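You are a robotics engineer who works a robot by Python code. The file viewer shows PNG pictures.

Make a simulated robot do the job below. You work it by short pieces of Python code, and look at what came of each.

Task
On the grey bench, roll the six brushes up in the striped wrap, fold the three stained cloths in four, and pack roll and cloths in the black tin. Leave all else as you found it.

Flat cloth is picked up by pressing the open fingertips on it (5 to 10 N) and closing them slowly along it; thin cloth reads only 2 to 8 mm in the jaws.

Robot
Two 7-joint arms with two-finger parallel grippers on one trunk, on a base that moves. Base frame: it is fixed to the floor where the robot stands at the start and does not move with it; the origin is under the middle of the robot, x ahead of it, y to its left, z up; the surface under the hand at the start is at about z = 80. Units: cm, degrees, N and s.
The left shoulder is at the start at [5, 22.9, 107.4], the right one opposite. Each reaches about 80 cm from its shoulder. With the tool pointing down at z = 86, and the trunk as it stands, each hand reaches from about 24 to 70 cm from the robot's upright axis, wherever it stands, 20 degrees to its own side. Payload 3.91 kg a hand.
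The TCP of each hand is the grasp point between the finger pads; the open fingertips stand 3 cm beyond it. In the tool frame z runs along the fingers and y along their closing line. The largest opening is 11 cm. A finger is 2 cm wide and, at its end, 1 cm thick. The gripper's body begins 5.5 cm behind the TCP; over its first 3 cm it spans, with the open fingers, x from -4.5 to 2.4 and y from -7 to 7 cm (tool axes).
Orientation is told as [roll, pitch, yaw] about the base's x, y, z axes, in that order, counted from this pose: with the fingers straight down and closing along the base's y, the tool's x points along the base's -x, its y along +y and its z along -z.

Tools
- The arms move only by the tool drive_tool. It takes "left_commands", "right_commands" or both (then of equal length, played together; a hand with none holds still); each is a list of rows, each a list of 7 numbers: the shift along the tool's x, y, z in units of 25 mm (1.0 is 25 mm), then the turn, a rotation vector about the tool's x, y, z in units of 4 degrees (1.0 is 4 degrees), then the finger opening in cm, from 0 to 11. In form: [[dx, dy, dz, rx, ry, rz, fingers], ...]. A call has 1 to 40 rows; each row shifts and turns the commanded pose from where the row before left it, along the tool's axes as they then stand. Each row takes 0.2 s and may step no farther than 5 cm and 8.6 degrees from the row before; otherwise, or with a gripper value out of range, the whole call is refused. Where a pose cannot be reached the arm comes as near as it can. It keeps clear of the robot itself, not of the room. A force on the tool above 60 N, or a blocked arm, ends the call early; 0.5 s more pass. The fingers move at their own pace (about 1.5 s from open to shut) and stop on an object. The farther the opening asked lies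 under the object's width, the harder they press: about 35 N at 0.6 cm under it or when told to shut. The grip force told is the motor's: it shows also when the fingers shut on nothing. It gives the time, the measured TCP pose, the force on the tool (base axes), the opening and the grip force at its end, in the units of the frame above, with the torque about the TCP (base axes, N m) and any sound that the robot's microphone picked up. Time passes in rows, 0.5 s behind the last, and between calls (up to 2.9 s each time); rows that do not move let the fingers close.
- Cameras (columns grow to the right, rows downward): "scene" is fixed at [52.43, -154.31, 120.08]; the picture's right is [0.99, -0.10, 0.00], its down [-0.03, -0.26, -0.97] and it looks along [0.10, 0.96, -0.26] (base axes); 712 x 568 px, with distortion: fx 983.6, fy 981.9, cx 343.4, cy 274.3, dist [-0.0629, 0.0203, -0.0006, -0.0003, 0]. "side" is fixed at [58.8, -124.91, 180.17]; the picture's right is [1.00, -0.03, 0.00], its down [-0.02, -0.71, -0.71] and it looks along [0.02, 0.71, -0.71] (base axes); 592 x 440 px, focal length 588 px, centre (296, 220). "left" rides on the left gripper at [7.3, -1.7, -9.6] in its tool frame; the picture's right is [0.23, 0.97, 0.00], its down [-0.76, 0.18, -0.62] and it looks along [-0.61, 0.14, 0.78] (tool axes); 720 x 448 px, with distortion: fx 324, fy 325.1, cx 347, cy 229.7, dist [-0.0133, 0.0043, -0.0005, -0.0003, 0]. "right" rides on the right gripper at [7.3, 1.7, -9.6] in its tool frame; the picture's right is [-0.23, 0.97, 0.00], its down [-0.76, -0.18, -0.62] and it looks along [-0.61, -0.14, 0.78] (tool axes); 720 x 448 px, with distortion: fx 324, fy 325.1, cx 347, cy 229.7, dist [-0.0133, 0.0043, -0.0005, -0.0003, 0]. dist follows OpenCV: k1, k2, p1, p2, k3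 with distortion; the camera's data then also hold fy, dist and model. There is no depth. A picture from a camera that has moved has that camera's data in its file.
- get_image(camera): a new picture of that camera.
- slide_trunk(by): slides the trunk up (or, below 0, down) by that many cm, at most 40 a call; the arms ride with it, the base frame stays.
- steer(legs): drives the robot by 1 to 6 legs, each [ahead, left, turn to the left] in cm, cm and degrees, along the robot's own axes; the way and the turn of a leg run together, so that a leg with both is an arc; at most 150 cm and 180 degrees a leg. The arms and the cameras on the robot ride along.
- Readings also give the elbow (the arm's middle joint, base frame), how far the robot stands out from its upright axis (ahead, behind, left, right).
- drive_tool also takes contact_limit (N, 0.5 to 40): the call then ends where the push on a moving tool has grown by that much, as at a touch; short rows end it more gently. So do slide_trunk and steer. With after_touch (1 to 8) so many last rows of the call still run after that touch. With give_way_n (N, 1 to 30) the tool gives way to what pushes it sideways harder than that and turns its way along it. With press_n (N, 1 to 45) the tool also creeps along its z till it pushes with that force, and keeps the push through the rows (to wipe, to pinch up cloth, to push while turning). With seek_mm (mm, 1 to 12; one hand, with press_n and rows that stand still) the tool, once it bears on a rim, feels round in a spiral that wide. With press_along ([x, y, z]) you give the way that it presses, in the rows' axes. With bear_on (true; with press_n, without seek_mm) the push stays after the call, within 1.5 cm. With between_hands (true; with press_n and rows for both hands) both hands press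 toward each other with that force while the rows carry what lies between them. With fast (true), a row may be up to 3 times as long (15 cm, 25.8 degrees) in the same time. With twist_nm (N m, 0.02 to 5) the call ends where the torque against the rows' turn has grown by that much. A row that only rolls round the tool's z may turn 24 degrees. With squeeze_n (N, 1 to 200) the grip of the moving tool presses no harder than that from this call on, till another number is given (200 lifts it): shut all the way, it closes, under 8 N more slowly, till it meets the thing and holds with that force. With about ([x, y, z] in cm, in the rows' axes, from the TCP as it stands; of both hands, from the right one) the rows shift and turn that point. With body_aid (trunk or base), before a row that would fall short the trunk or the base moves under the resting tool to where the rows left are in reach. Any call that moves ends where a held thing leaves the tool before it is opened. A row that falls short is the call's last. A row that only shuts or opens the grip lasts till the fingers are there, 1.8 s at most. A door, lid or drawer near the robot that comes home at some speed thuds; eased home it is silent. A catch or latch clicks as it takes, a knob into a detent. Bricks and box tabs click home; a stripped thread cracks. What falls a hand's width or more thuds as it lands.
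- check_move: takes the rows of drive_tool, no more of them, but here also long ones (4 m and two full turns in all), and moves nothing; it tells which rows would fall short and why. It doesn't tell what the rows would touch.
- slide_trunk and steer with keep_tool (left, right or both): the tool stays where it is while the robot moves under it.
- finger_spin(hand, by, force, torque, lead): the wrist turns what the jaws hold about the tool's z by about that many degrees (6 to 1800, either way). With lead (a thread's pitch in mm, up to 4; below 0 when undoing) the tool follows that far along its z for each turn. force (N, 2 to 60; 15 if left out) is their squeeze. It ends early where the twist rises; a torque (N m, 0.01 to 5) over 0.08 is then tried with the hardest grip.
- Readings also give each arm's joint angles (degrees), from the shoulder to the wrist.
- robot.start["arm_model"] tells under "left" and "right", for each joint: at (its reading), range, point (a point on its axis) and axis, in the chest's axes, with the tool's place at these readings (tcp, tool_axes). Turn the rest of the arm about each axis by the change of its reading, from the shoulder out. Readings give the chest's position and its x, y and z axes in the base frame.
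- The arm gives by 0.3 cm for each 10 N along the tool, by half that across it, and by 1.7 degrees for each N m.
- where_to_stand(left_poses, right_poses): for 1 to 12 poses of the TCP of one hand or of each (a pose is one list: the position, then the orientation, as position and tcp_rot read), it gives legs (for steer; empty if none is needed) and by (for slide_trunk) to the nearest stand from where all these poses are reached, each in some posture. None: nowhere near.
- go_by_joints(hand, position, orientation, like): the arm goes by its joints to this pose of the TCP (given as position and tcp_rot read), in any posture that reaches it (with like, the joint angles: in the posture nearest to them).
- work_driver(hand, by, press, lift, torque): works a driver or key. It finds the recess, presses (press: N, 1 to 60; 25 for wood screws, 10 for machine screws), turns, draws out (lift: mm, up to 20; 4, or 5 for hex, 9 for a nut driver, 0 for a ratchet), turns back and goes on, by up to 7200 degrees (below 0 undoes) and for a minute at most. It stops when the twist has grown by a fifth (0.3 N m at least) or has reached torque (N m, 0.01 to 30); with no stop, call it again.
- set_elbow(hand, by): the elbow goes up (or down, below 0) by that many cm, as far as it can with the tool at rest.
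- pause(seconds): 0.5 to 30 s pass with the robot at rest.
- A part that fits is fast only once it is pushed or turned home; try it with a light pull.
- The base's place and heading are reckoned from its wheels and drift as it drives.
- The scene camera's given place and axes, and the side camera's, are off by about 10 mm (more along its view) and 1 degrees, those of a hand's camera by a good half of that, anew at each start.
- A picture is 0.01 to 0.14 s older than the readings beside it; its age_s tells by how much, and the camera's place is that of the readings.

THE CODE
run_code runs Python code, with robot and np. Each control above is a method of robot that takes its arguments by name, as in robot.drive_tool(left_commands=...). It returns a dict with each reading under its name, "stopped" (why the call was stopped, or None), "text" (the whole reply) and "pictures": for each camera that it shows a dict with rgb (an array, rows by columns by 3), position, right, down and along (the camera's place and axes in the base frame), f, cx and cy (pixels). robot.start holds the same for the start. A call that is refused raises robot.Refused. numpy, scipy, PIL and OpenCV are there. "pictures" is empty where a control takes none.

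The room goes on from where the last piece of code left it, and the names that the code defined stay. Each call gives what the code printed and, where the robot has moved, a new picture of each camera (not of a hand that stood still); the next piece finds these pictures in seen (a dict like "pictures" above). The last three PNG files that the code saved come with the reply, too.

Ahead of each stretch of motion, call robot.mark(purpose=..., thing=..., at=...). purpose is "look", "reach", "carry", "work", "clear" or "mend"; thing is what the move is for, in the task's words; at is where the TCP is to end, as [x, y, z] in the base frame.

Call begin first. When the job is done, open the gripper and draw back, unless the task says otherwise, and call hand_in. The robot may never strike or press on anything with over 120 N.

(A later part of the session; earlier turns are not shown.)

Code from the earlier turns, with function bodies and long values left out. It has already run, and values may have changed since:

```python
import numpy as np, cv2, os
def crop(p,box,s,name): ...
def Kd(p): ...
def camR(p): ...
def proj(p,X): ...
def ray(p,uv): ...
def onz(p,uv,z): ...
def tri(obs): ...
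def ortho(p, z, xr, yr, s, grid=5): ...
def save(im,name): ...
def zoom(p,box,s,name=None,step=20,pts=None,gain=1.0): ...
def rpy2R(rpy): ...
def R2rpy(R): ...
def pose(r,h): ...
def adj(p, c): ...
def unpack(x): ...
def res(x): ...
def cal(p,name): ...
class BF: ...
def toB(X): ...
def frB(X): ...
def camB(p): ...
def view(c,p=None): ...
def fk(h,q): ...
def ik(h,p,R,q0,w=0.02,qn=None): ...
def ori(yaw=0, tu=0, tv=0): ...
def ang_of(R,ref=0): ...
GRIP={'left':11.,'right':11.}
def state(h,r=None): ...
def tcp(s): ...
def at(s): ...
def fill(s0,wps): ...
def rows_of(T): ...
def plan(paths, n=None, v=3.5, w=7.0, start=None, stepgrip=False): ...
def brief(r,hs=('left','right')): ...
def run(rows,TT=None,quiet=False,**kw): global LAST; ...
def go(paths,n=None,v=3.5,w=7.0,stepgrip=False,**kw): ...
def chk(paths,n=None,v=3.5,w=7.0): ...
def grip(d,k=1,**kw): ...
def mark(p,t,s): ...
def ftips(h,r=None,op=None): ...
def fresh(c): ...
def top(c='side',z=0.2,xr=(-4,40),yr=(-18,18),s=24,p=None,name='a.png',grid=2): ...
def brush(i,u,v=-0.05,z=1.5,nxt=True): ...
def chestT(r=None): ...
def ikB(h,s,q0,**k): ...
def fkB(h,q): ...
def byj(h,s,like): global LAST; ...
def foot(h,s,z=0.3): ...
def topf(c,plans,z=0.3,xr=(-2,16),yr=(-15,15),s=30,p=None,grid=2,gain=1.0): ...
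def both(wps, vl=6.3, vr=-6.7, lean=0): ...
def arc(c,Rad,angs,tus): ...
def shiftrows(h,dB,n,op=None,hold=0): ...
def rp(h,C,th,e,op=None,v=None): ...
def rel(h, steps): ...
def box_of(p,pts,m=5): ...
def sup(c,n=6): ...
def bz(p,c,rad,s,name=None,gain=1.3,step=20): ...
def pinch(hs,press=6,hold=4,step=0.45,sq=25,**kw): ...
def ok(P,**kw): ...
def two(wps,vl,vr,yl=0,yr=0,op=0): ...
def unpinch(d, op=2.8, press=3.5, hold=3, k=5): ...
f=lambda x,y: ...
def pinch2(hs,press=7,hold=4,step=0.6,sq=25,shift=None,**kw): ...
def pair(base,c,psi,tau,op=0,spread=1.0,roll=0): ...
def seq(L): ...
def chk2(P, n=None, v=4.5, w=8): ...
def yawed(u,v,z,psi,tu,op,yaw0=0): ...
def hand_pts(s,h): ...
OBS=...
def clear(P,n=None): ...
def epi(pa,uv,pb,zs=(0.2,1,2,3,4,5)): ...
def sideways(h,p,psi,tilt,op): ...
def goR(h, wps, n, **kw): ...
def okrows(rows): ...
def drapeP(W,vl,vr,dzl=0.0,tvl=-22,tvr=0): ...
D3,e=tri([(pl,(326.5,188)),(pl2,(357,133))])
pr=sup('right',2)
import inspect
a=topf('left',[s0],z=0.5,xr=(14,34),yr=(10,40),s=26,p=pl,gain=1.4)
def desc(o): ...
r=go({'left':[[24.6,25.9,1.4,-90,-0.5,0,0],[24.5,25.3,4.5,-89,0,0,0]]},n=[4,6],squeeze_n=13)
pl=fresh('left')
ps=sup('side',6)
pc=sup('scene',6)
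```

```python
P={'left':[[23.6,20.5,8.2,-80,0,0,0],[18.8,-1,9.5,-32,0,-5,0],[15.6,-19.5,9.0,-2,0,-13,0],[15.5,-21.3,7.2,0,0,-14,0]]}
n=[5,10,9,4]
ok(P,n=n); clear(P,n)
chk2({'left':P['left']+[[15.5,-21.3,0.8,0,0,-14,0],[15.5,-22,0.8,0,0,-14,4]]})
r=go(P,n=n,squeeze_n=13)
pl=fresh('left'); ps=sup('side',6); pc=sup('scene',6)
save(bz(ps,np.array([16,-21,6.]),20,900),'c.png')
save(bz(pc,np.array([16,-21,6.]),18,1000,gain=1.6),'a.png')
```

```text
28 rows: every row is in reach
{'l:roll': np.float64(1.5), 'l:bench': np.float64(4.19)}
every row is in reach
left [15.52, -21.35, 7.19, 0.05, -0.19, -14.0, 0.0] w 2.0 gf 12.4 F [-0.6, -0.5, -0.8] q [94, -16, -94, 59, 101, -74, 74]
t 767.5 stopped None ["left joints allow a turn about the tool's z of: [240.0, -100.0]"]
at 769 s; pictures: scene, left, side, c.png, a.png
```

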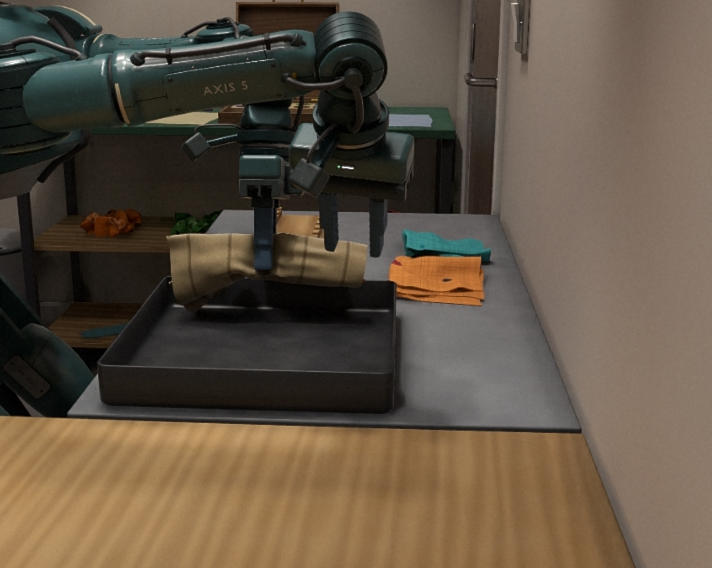

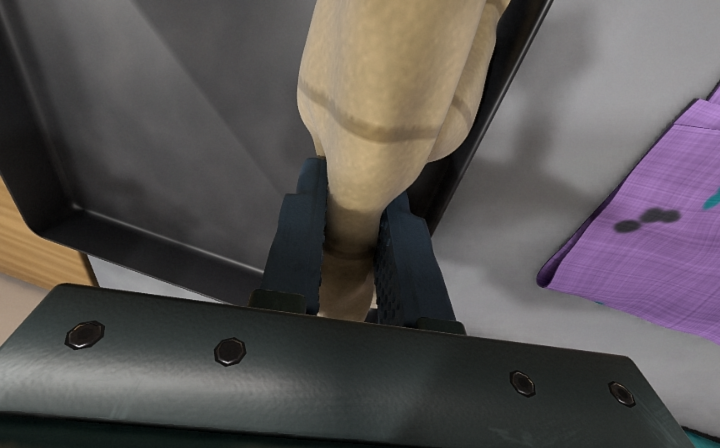

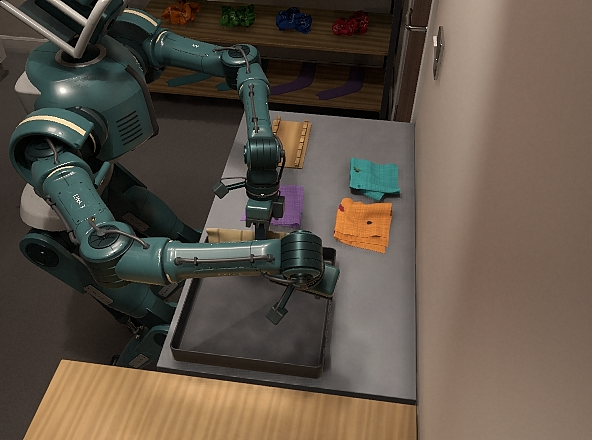

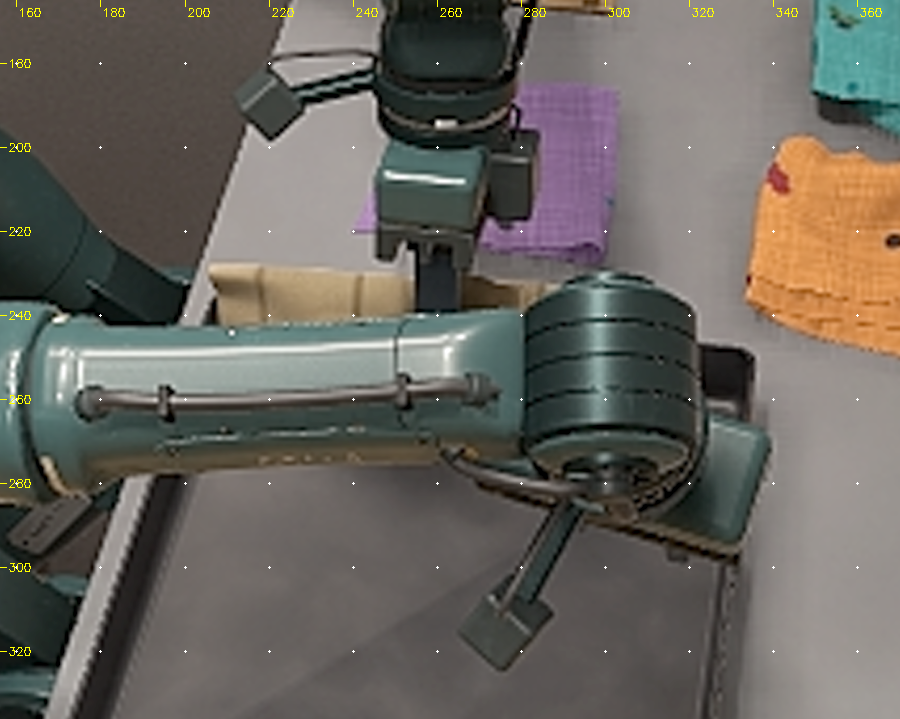

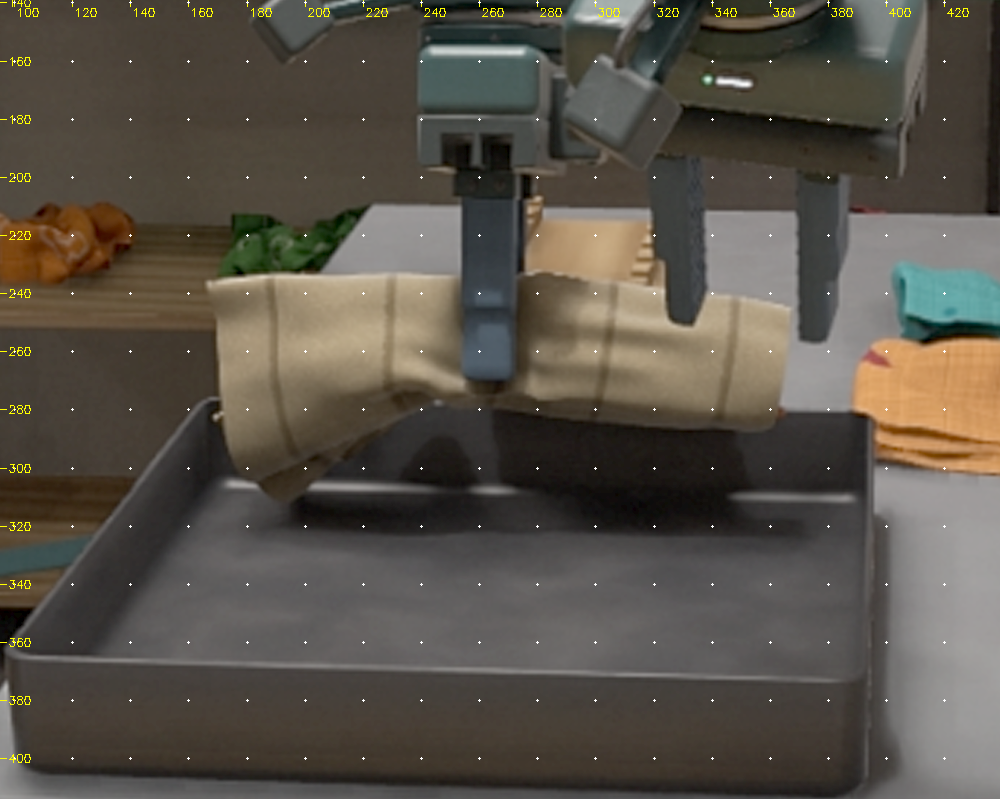

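```python
def onv(p,uv,v):
    a=onz(p,uv,0.0); c=np.array(p['position']); return c+(a-c)*(v-c[1])/(a[1]-c[1])
for nm,uv in dict(nt=(167,238),nb=(176,302),tip=(168,282),ft=(367,246),fb=(364,282),tail=(192,311),finger=(263,269)).items():
    print(nm,np.round(onv(pc,uv,-21.5 if nm!='tail' else -19),1))
for nm,uv in dict(NL=(166,277),FL=(394,281),NR=(100,364),FR=(392,373)).items(): print(nm,np.round(onz(pc,uv,4.3),1))
a=top(p=pl,z=4.3,xr=(0,34),yr=(-48,-8),s=22,name=None); a=np.clip(255*(a/255.)**(1/1.6),0,255).astype(np.uint8); save(a,'a.png')
pr=fresh('right'); save(np.clip(255*(pr['rgb']/255.)**(1/1.6),0,255).astype(np.uint8),'b.png')
```

```text
Traceback (most recent call last):
  File "code241", line 4, in <module>
    print(nm,np.round(onv(pc,uv,-21.5 if nm!='tail' else -19),1))
                      ~~~^^^^^^^^^^^^^^^^^^^^^^^^^^^^^^^^^^^^
  File "code241", line 2, in onv
    a=onz(p,uv,0.0); c=np.array(p['position']); return c+(a-c)*(v-c[1])/(a[1]-c[1])
                                                                         ~^^^
IndexError: index 1 is out of bounds for axis 0 with size 1
at 769 s; pictures: none, as the robot has not moved
```

```python
def onv(p,uv,v):
    a=np.ravel(onz(p,uv,0.0)); c=np.array(p['position']); return c+(a-c)*(v-c[1])/(a[1]-c[1])
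for nm,uv in dict(nt=(167,238),nb=(176,302),tip=(168,282),ft=(367,246),fb=(364,282),tail=(192,311),finger=(263,269)).items():
    print(nm,np.round(onv(pc,uv,-21.5 if nm!='tail' else -19),1))
for nm,uv in dict(NL=(166,277),FL=(394,281),NR=(100,364),FR=(392,373)).items(): print(nm,np.round(onz(pc,uv,4.3),1))
a=top(p=pl,z=4.3,xr=(0,34),yr=(-48,-8),s=22,name=None); a=np.clip(255*(a/255.)**(1/1.6),0,255).astype(np.uint8); save(a,'a.png')
pr=fresh('right'); save(np.clip(255*(pr['rgb']/255.)**(1/1.6),0,255).astype(np.uint8),'b.png')
```

```text
nt [  4.2 -21.5  10.8]
nb [  4.9 -21.5   2.8]
tip [  4.  -21.5   5.3]
ft [ 27.9 -21.5  10.3]
fb [ 27.6 -21.5   5.8]
tail [  6.2 -19.    0.8]
finger [ 15.6 -21.5   7.2]
NL [[  2.5 -16.3   4.3]]
FL [[ 31.1 -16.    4.3]]
NR [[  2.8 -45.2   4.3]]
FR [[ 31.3 -45.4   4.3]]
at 770 s; pictures: a.png, b.png
```

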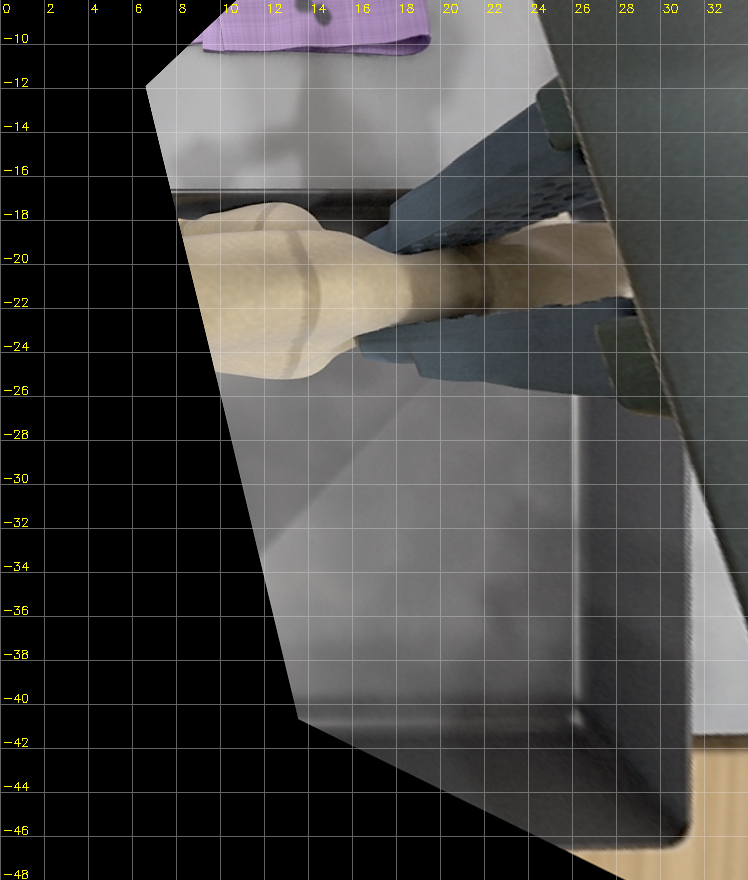

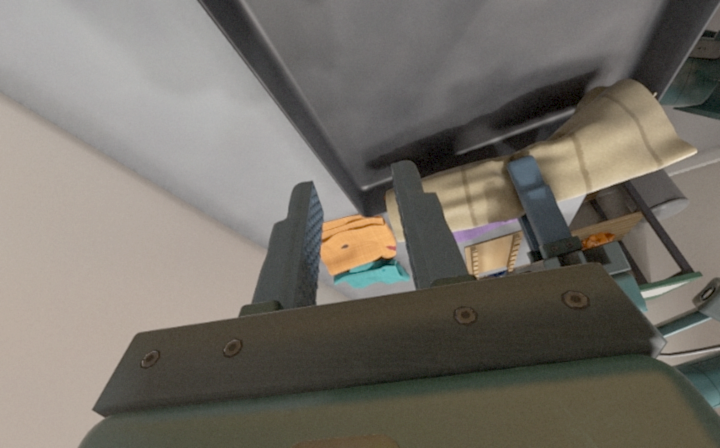

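```python
OBS.update({'tinL':((2.2,31.4),(-16.8,-16.2),(0,4.4)),'tinR':((2.2,31.4),(-46.6,-45.3),(0,4.4)),'tinN':((2.0,2.9),(-46.6,-16.2),(0,4.4)),'tinF':((30.8,31.5),(-46.6,-16.2),(0,4.4))})
OBS.pop('roll')
P={'left':[[16.3,-21.6,4.8,0,0,-14,0],[16.4,-22.2,2.0,0,0,-14,0]]}
ok(P,n=[4,5]); clear(P,[4,5])
chk2({'left':P['left']+[[16.4,-22.2,0.6,0,0,-14,0],[16.4,-22.6,0.6,0,0,-14,3.6]]})
r=go(P,n=[4,5],squeeze_n=13)
r=run({'left':rel('left',[((0,0,-0.2),0)]*8)},contact_limit=2.5,squeeze_n=13)
pl=fresh('left'); ps=sup('side',6); pc=sup('scene',6)
save(bz(pc,np.array([16,-21,4.]),18,1000,gain=1.6),'a.png')
pr=fresh('right'); save(zoom(pr,(340,20,720,280),2.6,None,gain=1.5),'b.png')
```

```text
9 rows: every row is in reach
{'l:tinL': np.float64(3.0), 'l:bench': np.float64(1.76)}
every row is in reach
left [16.43, -22.17, 2.03, 0.15, -0.06, -14.1, 0.0] w 2.0 gf 13.3 F [-0.8, -0.4, -0.7] q [88, -19, -97, 53, 97, -70, 71]
t 771.8 stopped None ["left joints allow a turn about the tool's z of: [240.0, -100.0]"]
left [16.45, -22.2, 1.33, 0.15, 0.04, -14.1, 0.0] w 2.02 gf 12.6 F [-1.0, -0.7, 1.4] q [88, -19, -97, 53, 97, -70, 71]
t 773.5 stopped stopped in row 6 (left hand): the force on the tool changed by as much as was asked; the commanded pose now lies on the row's line, as far along as the tool got ["left joints allow a turn about the tool's z of: [240.0, -100.0]", "stopped in row 6 (left hand): the force on the tool changed by as much as was asked; the commanded pose now lies on the row's line, as far along as the tool got"]
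at 774 s; pictures: scene, left, side, a.png, b.png
```

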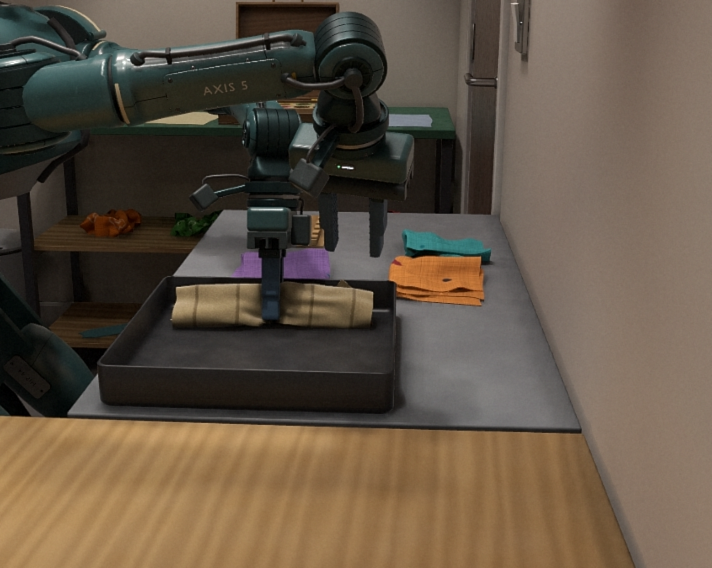

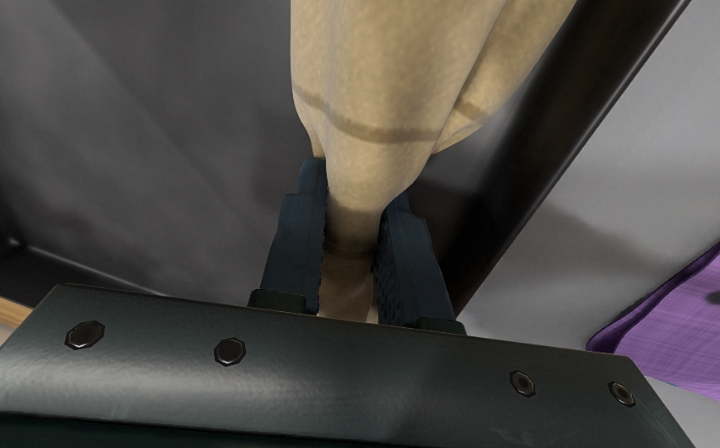

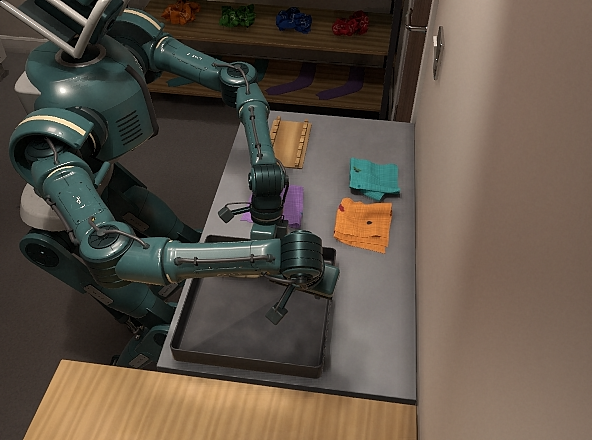

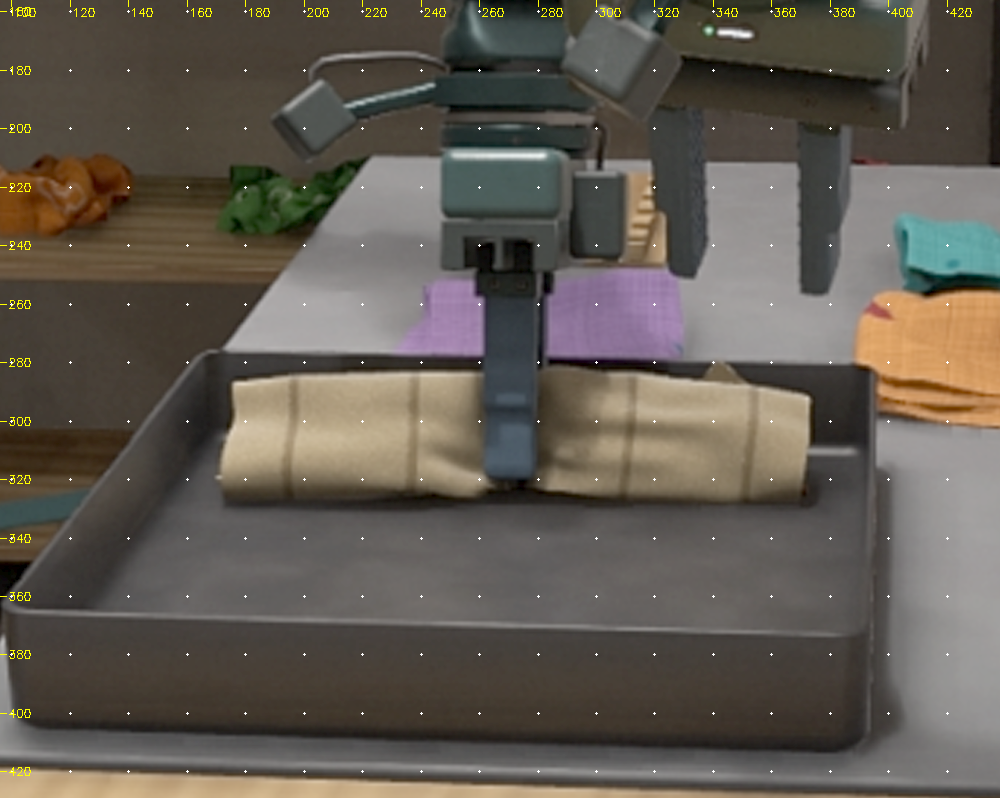

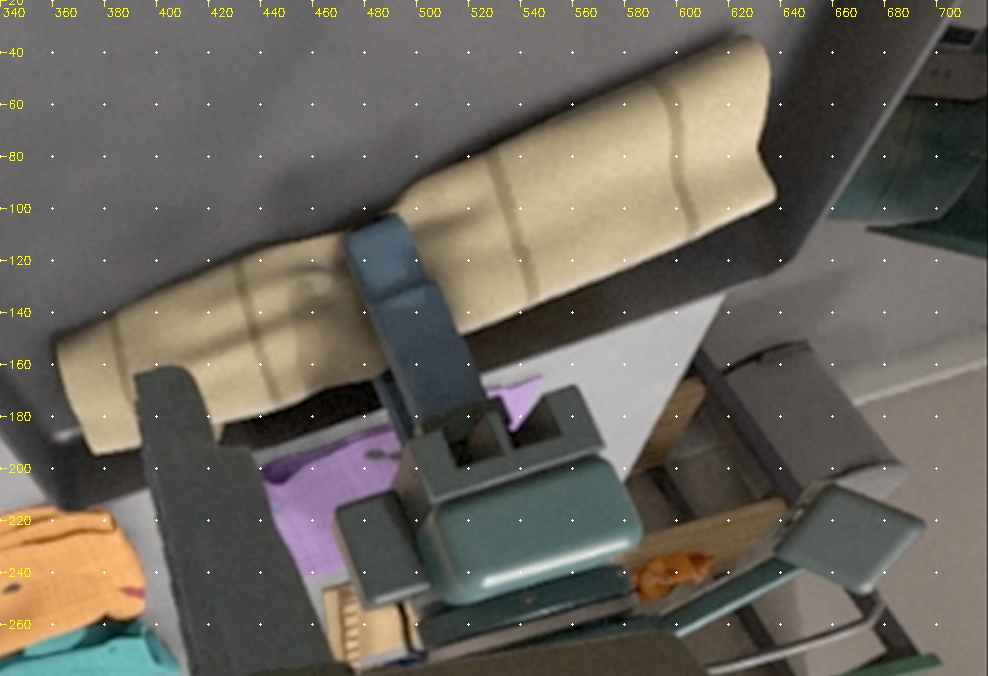

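```python
s=state('left'); ax=-tcp(s)[1][:,2]
park=[20,29,17,-80,0,-8,4]
mark('clear','roll of brushes',park)
GRIP['left']=2.0
r=run({'left':rel('left',[((0,0,0),2.4),((0,-0.05,0.05),2.9),((0,-0.05,0.05),3.4),((0,-0.05,0.1),3.9),((0,0,0.1),4.0)])},squeeze_n=25)
s=state('left')
P={'left':[list(s[:3]+ax*2.2)+[0,0,-14,4.0],list(s[:3]+ax*7.5)+[0,0,-14,4.0],[17,-6,14,-20,0,-12,4],park]}
n=[3,3,5,11]
ok(P,n=n); clear(P,n)
r=go(P,n=n)
pl=fresh('left'); ps=sup('side',6); pc=sup('scene',6)
save(bz(pc,np.array([16,-21,4.]),18,1000,gain=1.6),'a.png')
pr=fresh('right'); save(zoom(pr,(340,0,720,260),2.6,None,gain=1.5),'b.png')
```

```text
left [16.42, -22.35, 1.57, 0.05, -0.09, -14.0, 4.0] w 3.94 gf 0.0 F [-0.5, -0.3, -0.2] q [88, -20, -97, 52, 97, -70, 71]
t 775.0 stopped None ["left joints allow a turn about the tool's z of: [240.0, -100.0]"]
22 rows: every row is in reach
{'l:tinL': np.float64(1.0), 'l:bench': np.float64(0.84)}
left [19.99, 29.18, 16.94, -80.03, 0.09, -8.01, 4.0] w 3.94 gf 0.1 F [-0.8, -0.3, -0.3] q [98, 56, -81, 91, 102, -101, -43]
t 779.9 stopped None ["left joints allow a turn about the tool's z of: [130.0, -210.0]"]
at 780 s; pictures: scene, left, side, a.png, b.png
```

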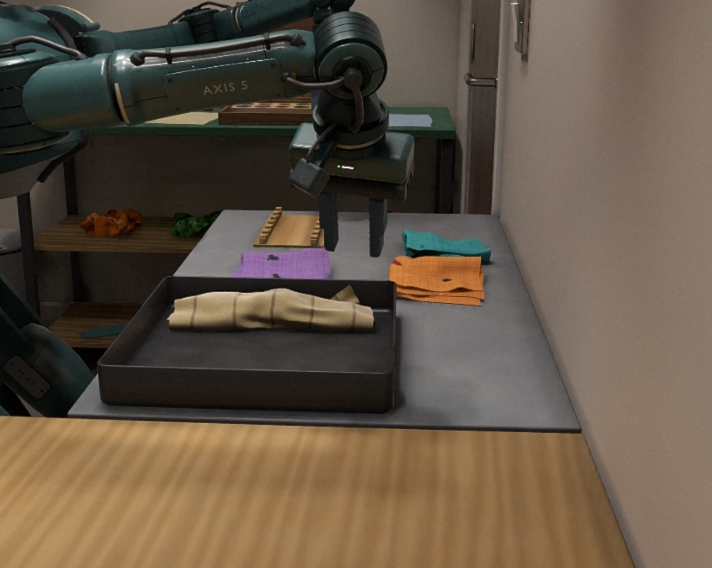

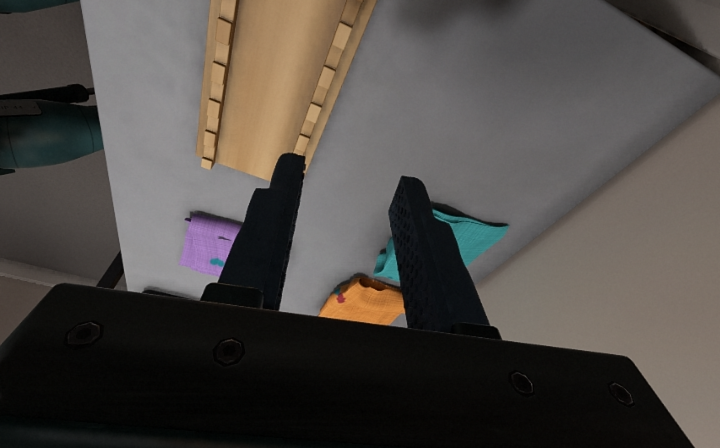

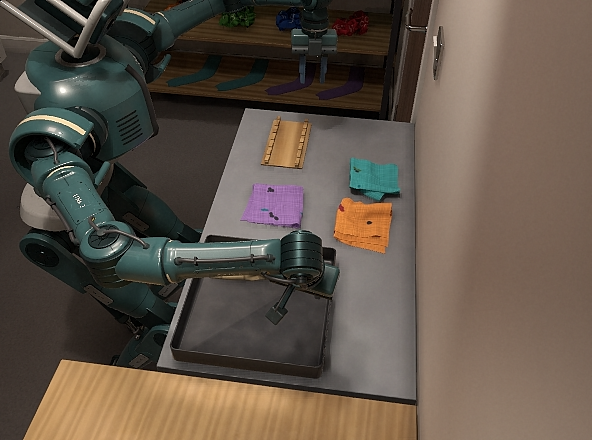

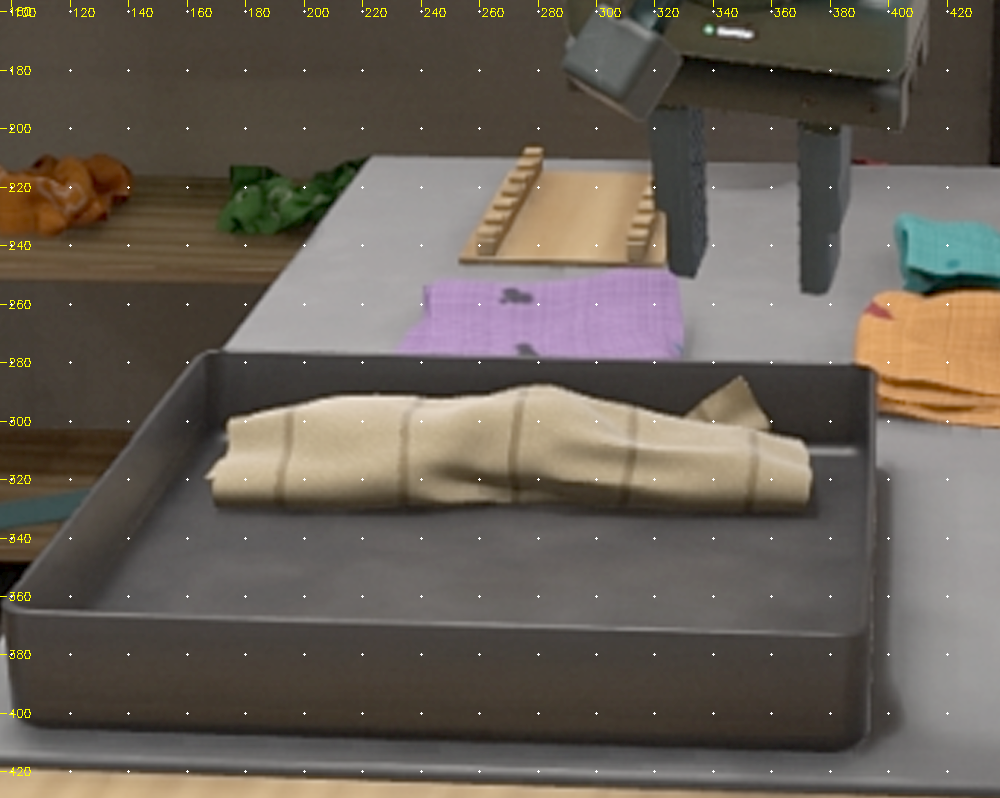

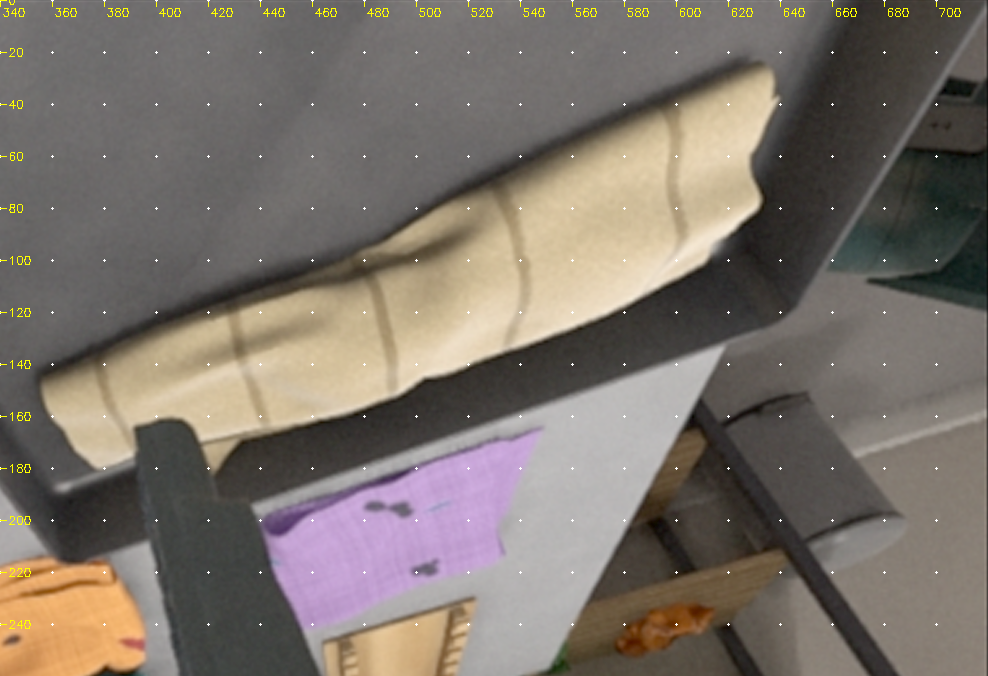

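```python
OBS['roll']=((4.5,29),(-25.5,-17),(0,4.0))
a=top(p=ps,z=0.8,xr=(4,48),yr=(-16,22),s=24,name='a.png')
save(zoom(pl,(170,190,270,290),8,None,gain=1.3,step=10),'b.png')
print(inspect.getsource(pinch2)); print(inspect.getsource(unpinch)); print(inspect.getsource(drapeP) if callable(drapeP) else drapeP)
print(np.round(np.array(D3),1) if 'D3' in globals() and not isinstance(D3,dict) else D3)
```

```text
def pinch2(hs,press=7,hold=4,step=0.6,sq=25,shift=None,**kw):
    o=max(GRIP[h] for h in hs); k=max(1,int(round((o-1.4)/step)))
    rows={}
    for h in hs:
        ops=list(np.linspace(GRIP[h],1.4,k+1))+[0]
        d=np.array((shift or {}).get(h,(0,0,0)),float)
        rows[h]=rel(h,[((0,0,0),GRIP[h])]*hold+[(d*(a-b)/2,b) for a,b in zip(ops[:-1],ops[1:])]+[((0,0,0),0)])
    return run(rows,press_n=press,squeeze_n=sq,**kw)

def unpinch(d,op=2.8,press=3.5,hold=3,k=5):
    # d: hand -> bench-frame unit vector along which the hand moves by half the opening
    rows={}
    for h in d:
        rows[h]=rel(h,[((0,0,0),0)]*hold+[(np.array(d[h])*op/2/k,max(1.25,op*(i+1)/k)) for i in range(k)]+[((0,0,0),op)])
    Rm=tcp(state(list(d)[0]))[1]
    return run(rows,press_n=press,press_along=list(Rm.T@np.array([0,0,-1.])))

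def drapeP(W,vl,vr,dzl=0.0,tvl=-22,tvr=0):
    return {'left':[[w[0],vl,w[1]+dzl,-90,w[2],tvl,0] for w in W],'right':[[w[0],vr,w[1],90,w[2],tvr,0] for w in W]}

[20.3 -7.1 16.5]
at 780 s; pictures: a.png, b.png
```

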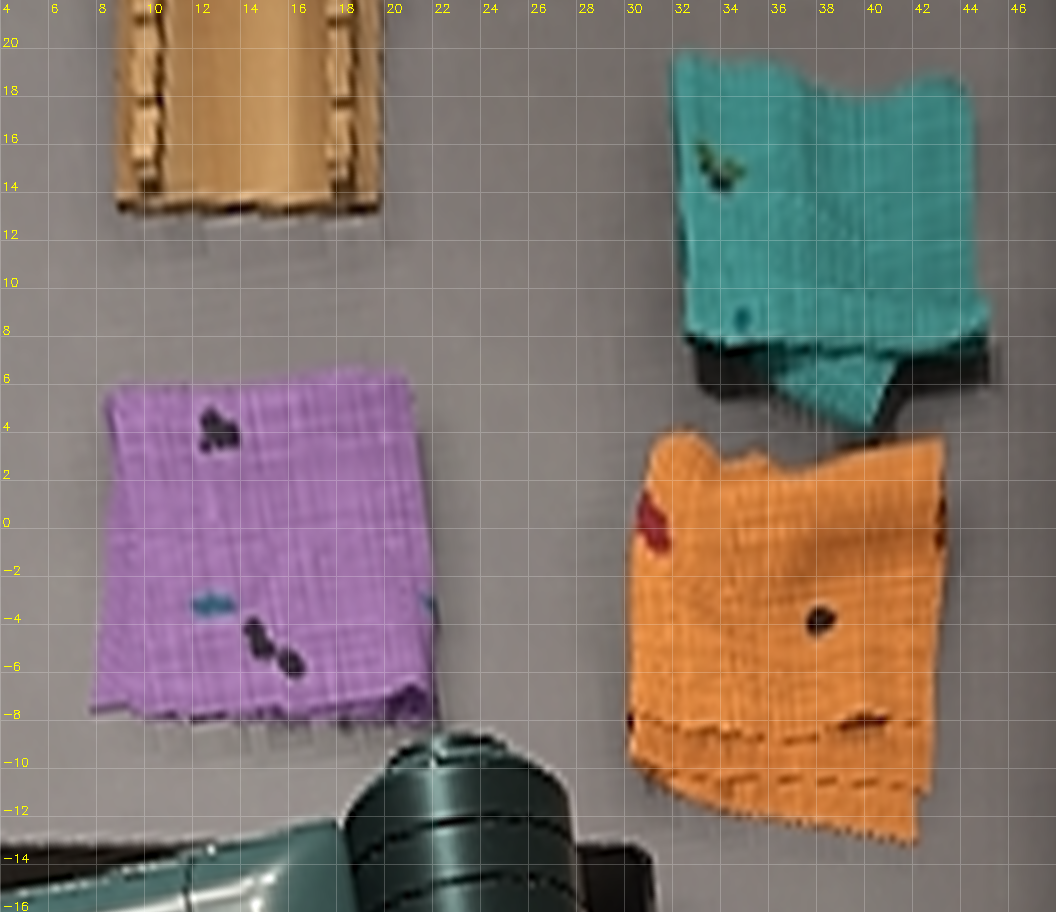

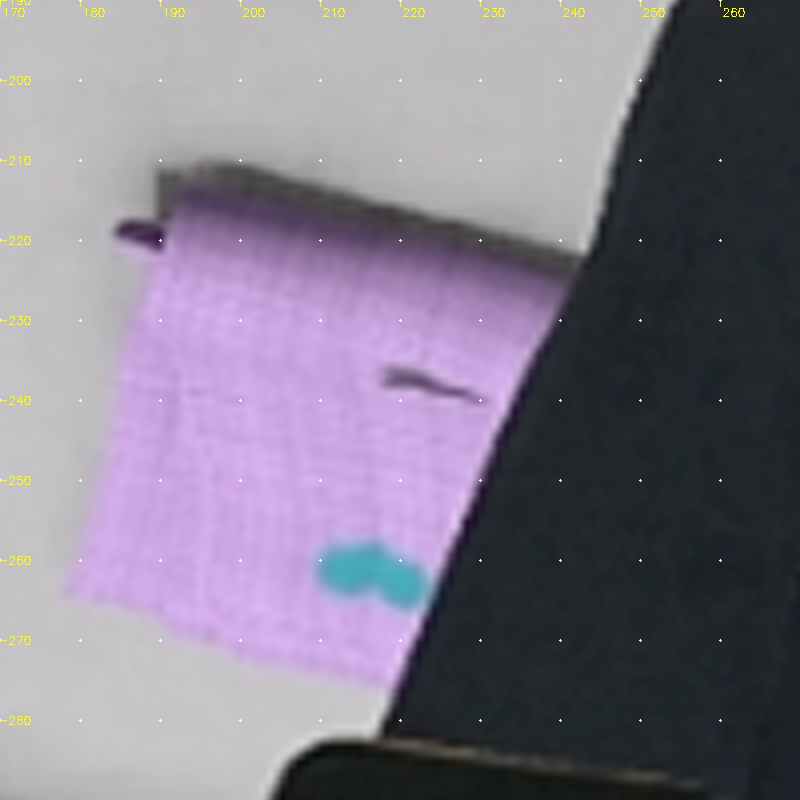

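```python
G=[15,4.0,0.4,0,0,-4.5,4.8]
mark('reach','purple stained cloth',G)
P={'right':[[21,-16,12,40,0,10,4.2],[15.3,2.2,7,4,0,-3,4.8],[15,4.1,4.0,0,0,-4.5,4.8]]}
n=[7,7,3]
ok(P,n=n); clear(P,n); chk2({'right':P['right']+[G]})
r=go(P,n=n,squeeze_n=25)
pr=fresh('right'); ps=sup('side',6)
save(topf('right',[G],z=1.0,xr=(4,26),yr=(-10,12),s=40,p=pr,gain=1.2),'a.png')
save(bz(ps,np.array([16,-24,2.]),19,1000,gain=1.5),'c.png')
```

```text
17 rows: every row is in reach
{'r:bench': np.float64(3.73)}
every row is in reach
right [15.02, 4.14, 3.93, -0.05, 0.1, -4.6, 4.8] w 4.75 gf 0.1 F [0.1, 0.1, 0.3] q [100, 3, -105, 84, 100, -81, 79]
t 783.7 stopped None ["right joints allow a turn about the tool's z of: [120.0, -250.0]"]
at 784 s; pictures: scene, right, side, a.png, c.png
```

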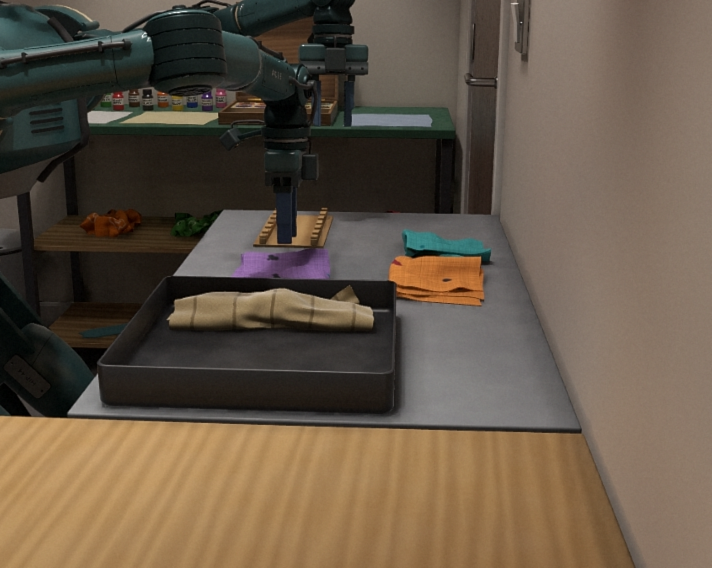

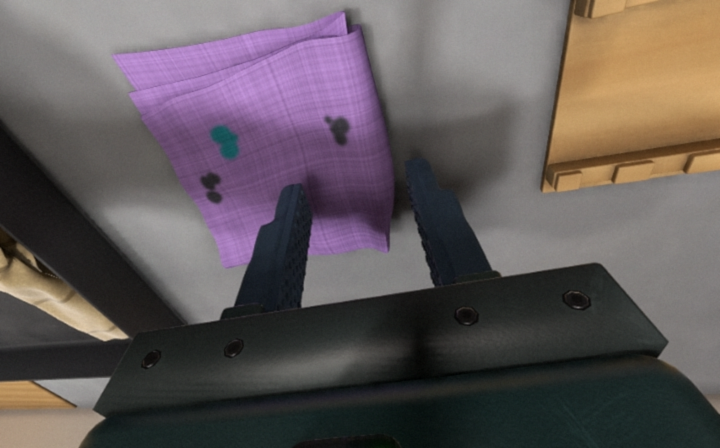

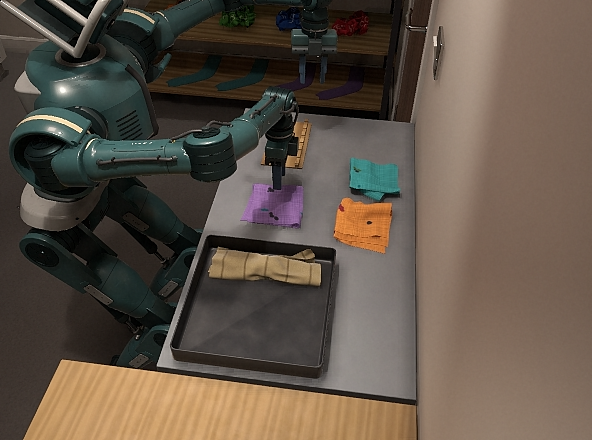

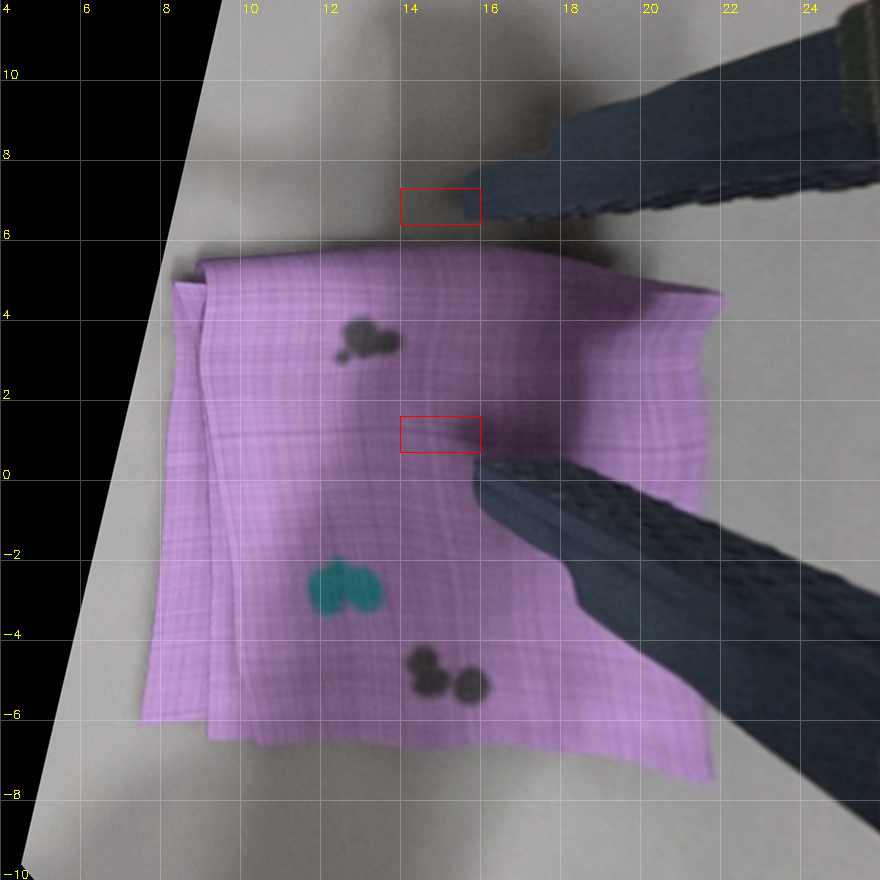

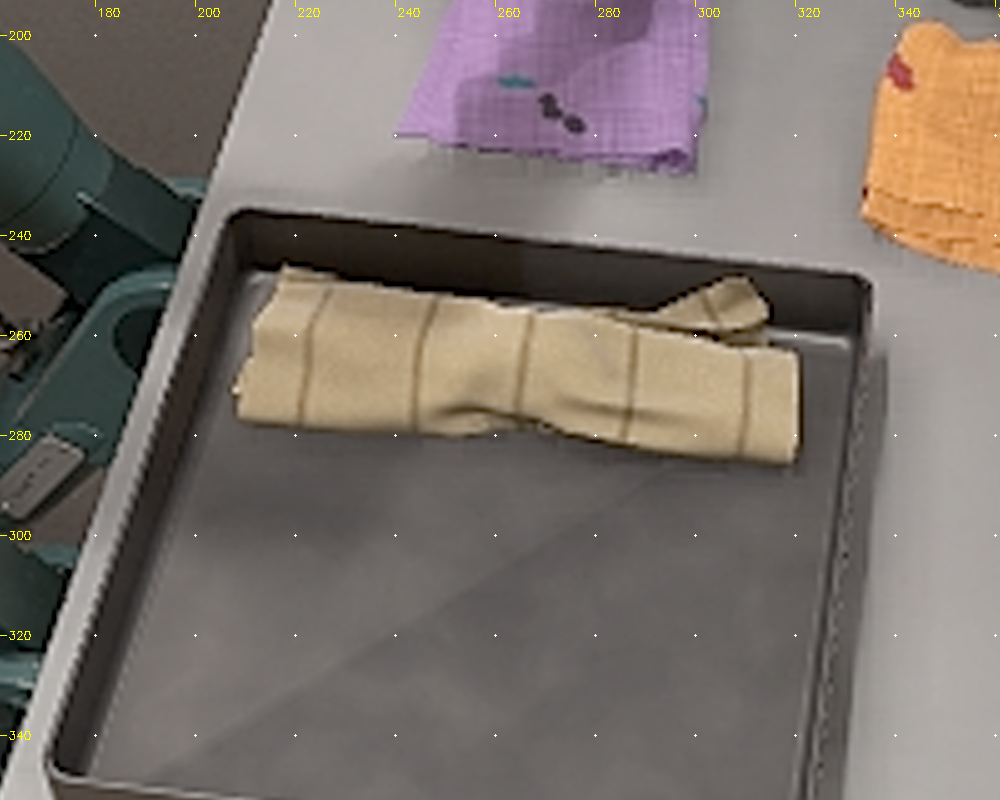

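```python
r=go({'right':[[15,4.5,1.0,0,0,-4.5,4.8]]},n=[4],squeeze_n=25)
r=pinch2(['right'],press=7,hold=5,step=0.45,sq=25,shift={'right':(0,-1,0.04)})
pr=fresh('right'); save(zoom(pr,(140,0,500,330),2.6,None,gain=1.4),'a.png')
pc=sup('scene',4); save(bz(pc,np.array([15,0,2.]),11,900,gain=1.4),'b.png')
```

```text
right [15.03, 4.47, 1.05, -0.05, 0.1, -4.6, 4.8] w 4.75 gf 0.0 F [0.1, 0.1, 0.2] q [97, 2, -107, 83, 98, -79, 80]
t 784.9 stopped None ["right joints allow a turn about the tool's z of: [90.0, -250.0]"]
right [14.98, 2.16, 0.38, 0.25, 0.02, -4.1, 0.0] w 0.51 gf 22.3 F [0.2, 1.4, 7.8] q [96, 6, -107, 88, 96, -78, 79]
t 788.6 stopped None ["right joints allow a turn about the tool's z of: [90.0, -250.0]"]
at 789 s; pictures: scene, right, side, a.png, b.png
```

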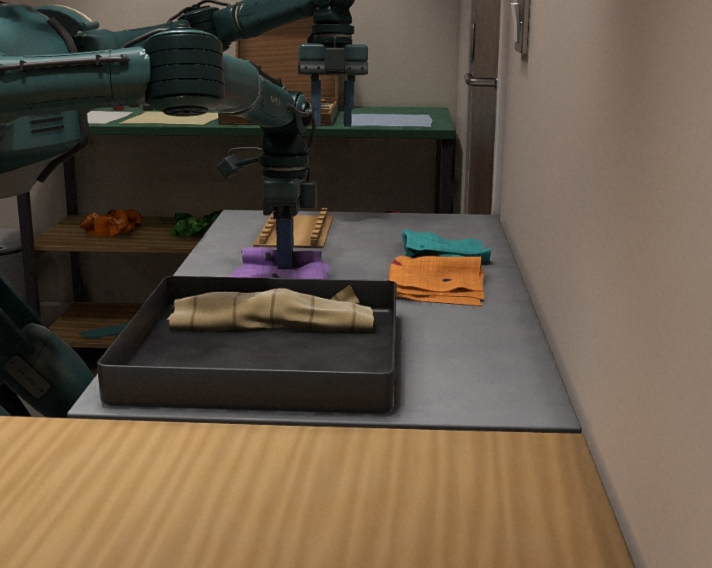

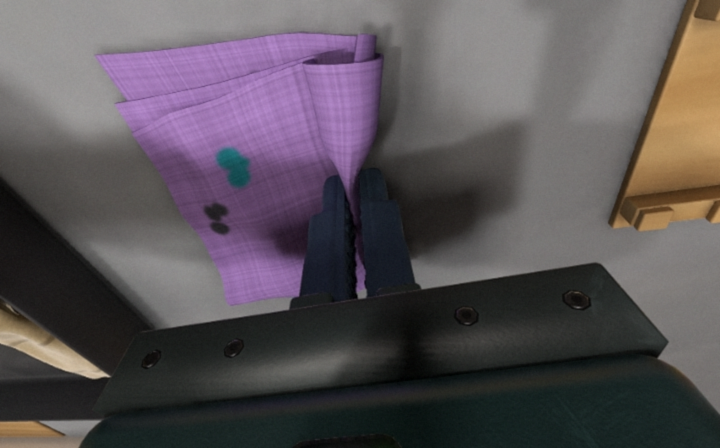

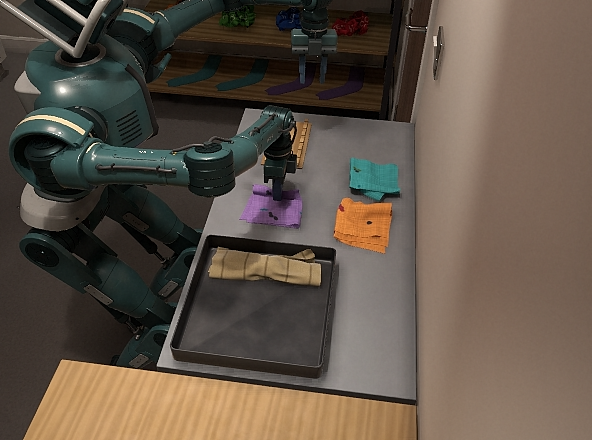

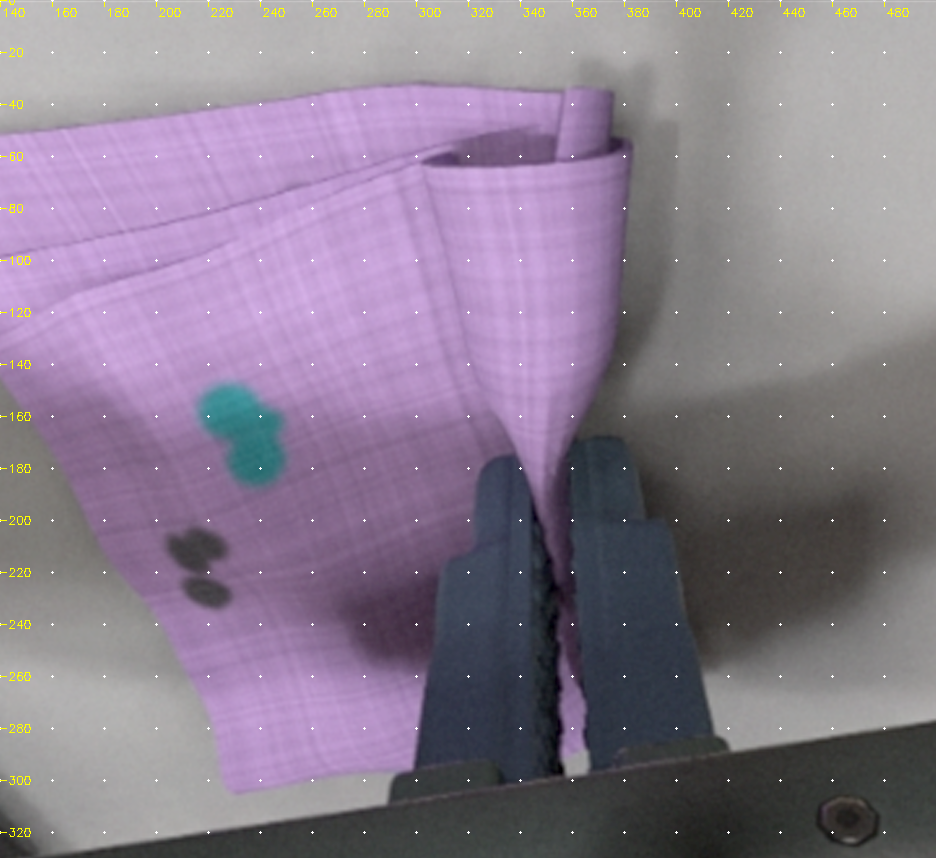

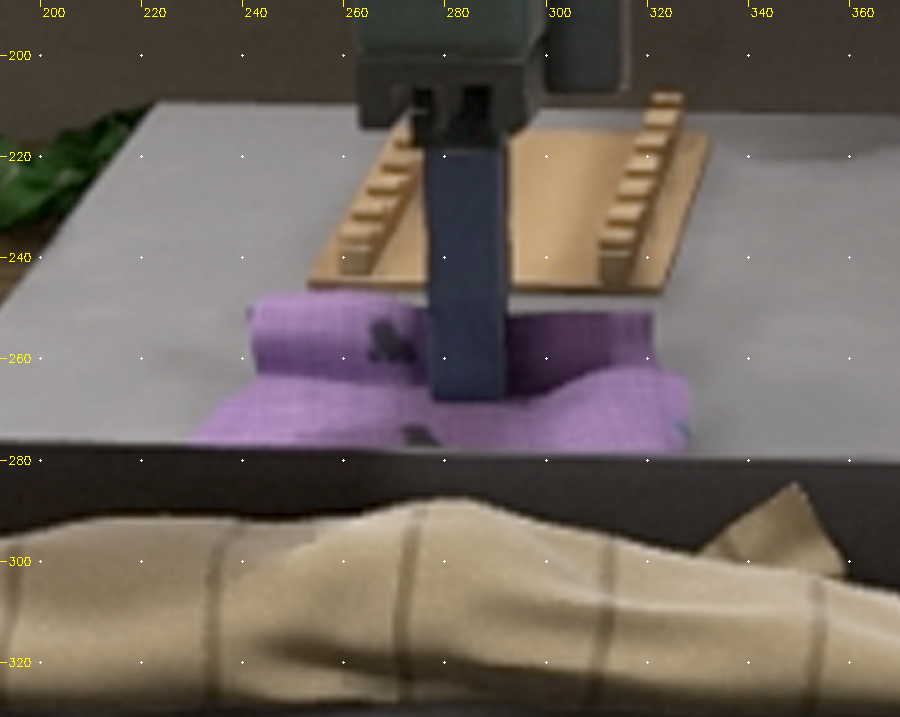

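```python
mark('carry','purple stained cloth',[25.5,-37.5,1.8,-90,-20,0,0])
P={'right':[[15,1.9,3,0,0,-3,0],[15,-1.0,9,-2,0,0,0],[14.5,-7.5,15.5,-14,0,0,0],[12,-26,16.2,-62,0,0,0],[10.5,-36.5,14,-88,-2,0,0],[11,-37.5,11.5,-90,-4,0,0]]}
n=[3,4,4,8,5,3]
ok(P,n=n); clear(P,n)
L={'right':[[14,-37.5,9.3,-90,-6,0,0],[18,-37.5,8.1,-90,-10,0,0],[22,-37.5,5.4,-90,-15,0,0],[25.4,-37.5,1.9,-90,-20,0,0]]}
chk2({'right':P['right']+L['right']+[[26.2,-37.5,7,-90,-15,0,3]]})
r=go(P,n=n,squeeze_n=25)
pr=fresh('right'); pc=sup('scene',4); ps=sup('side',4)
save(bz(pc,np.array([12,-37,7.]),13,900,gain=1.4),'b.png'); save(bz(ps,np.array([12,-37,7.]),14,900,gain=1.4),'c.png')
```

```text
27 rows: every row is in reach
{'r:bench': np.float64(0.31)}
every row is in reach
right [10.85, -37.58, 11.42, -90.06, -3.8, -0.2, 0.0] w 0.43 gf 19.8 F [-0.2, 0.1, 0.0] q [117, 74, -111, 109, 100, -96, 123]
t 794.4 stopped None ["right joints allow a turn about the tool's z of: [50.0, -290.0]"]
at 795 s; pictures: scene, right, side, b.png, c.png
```

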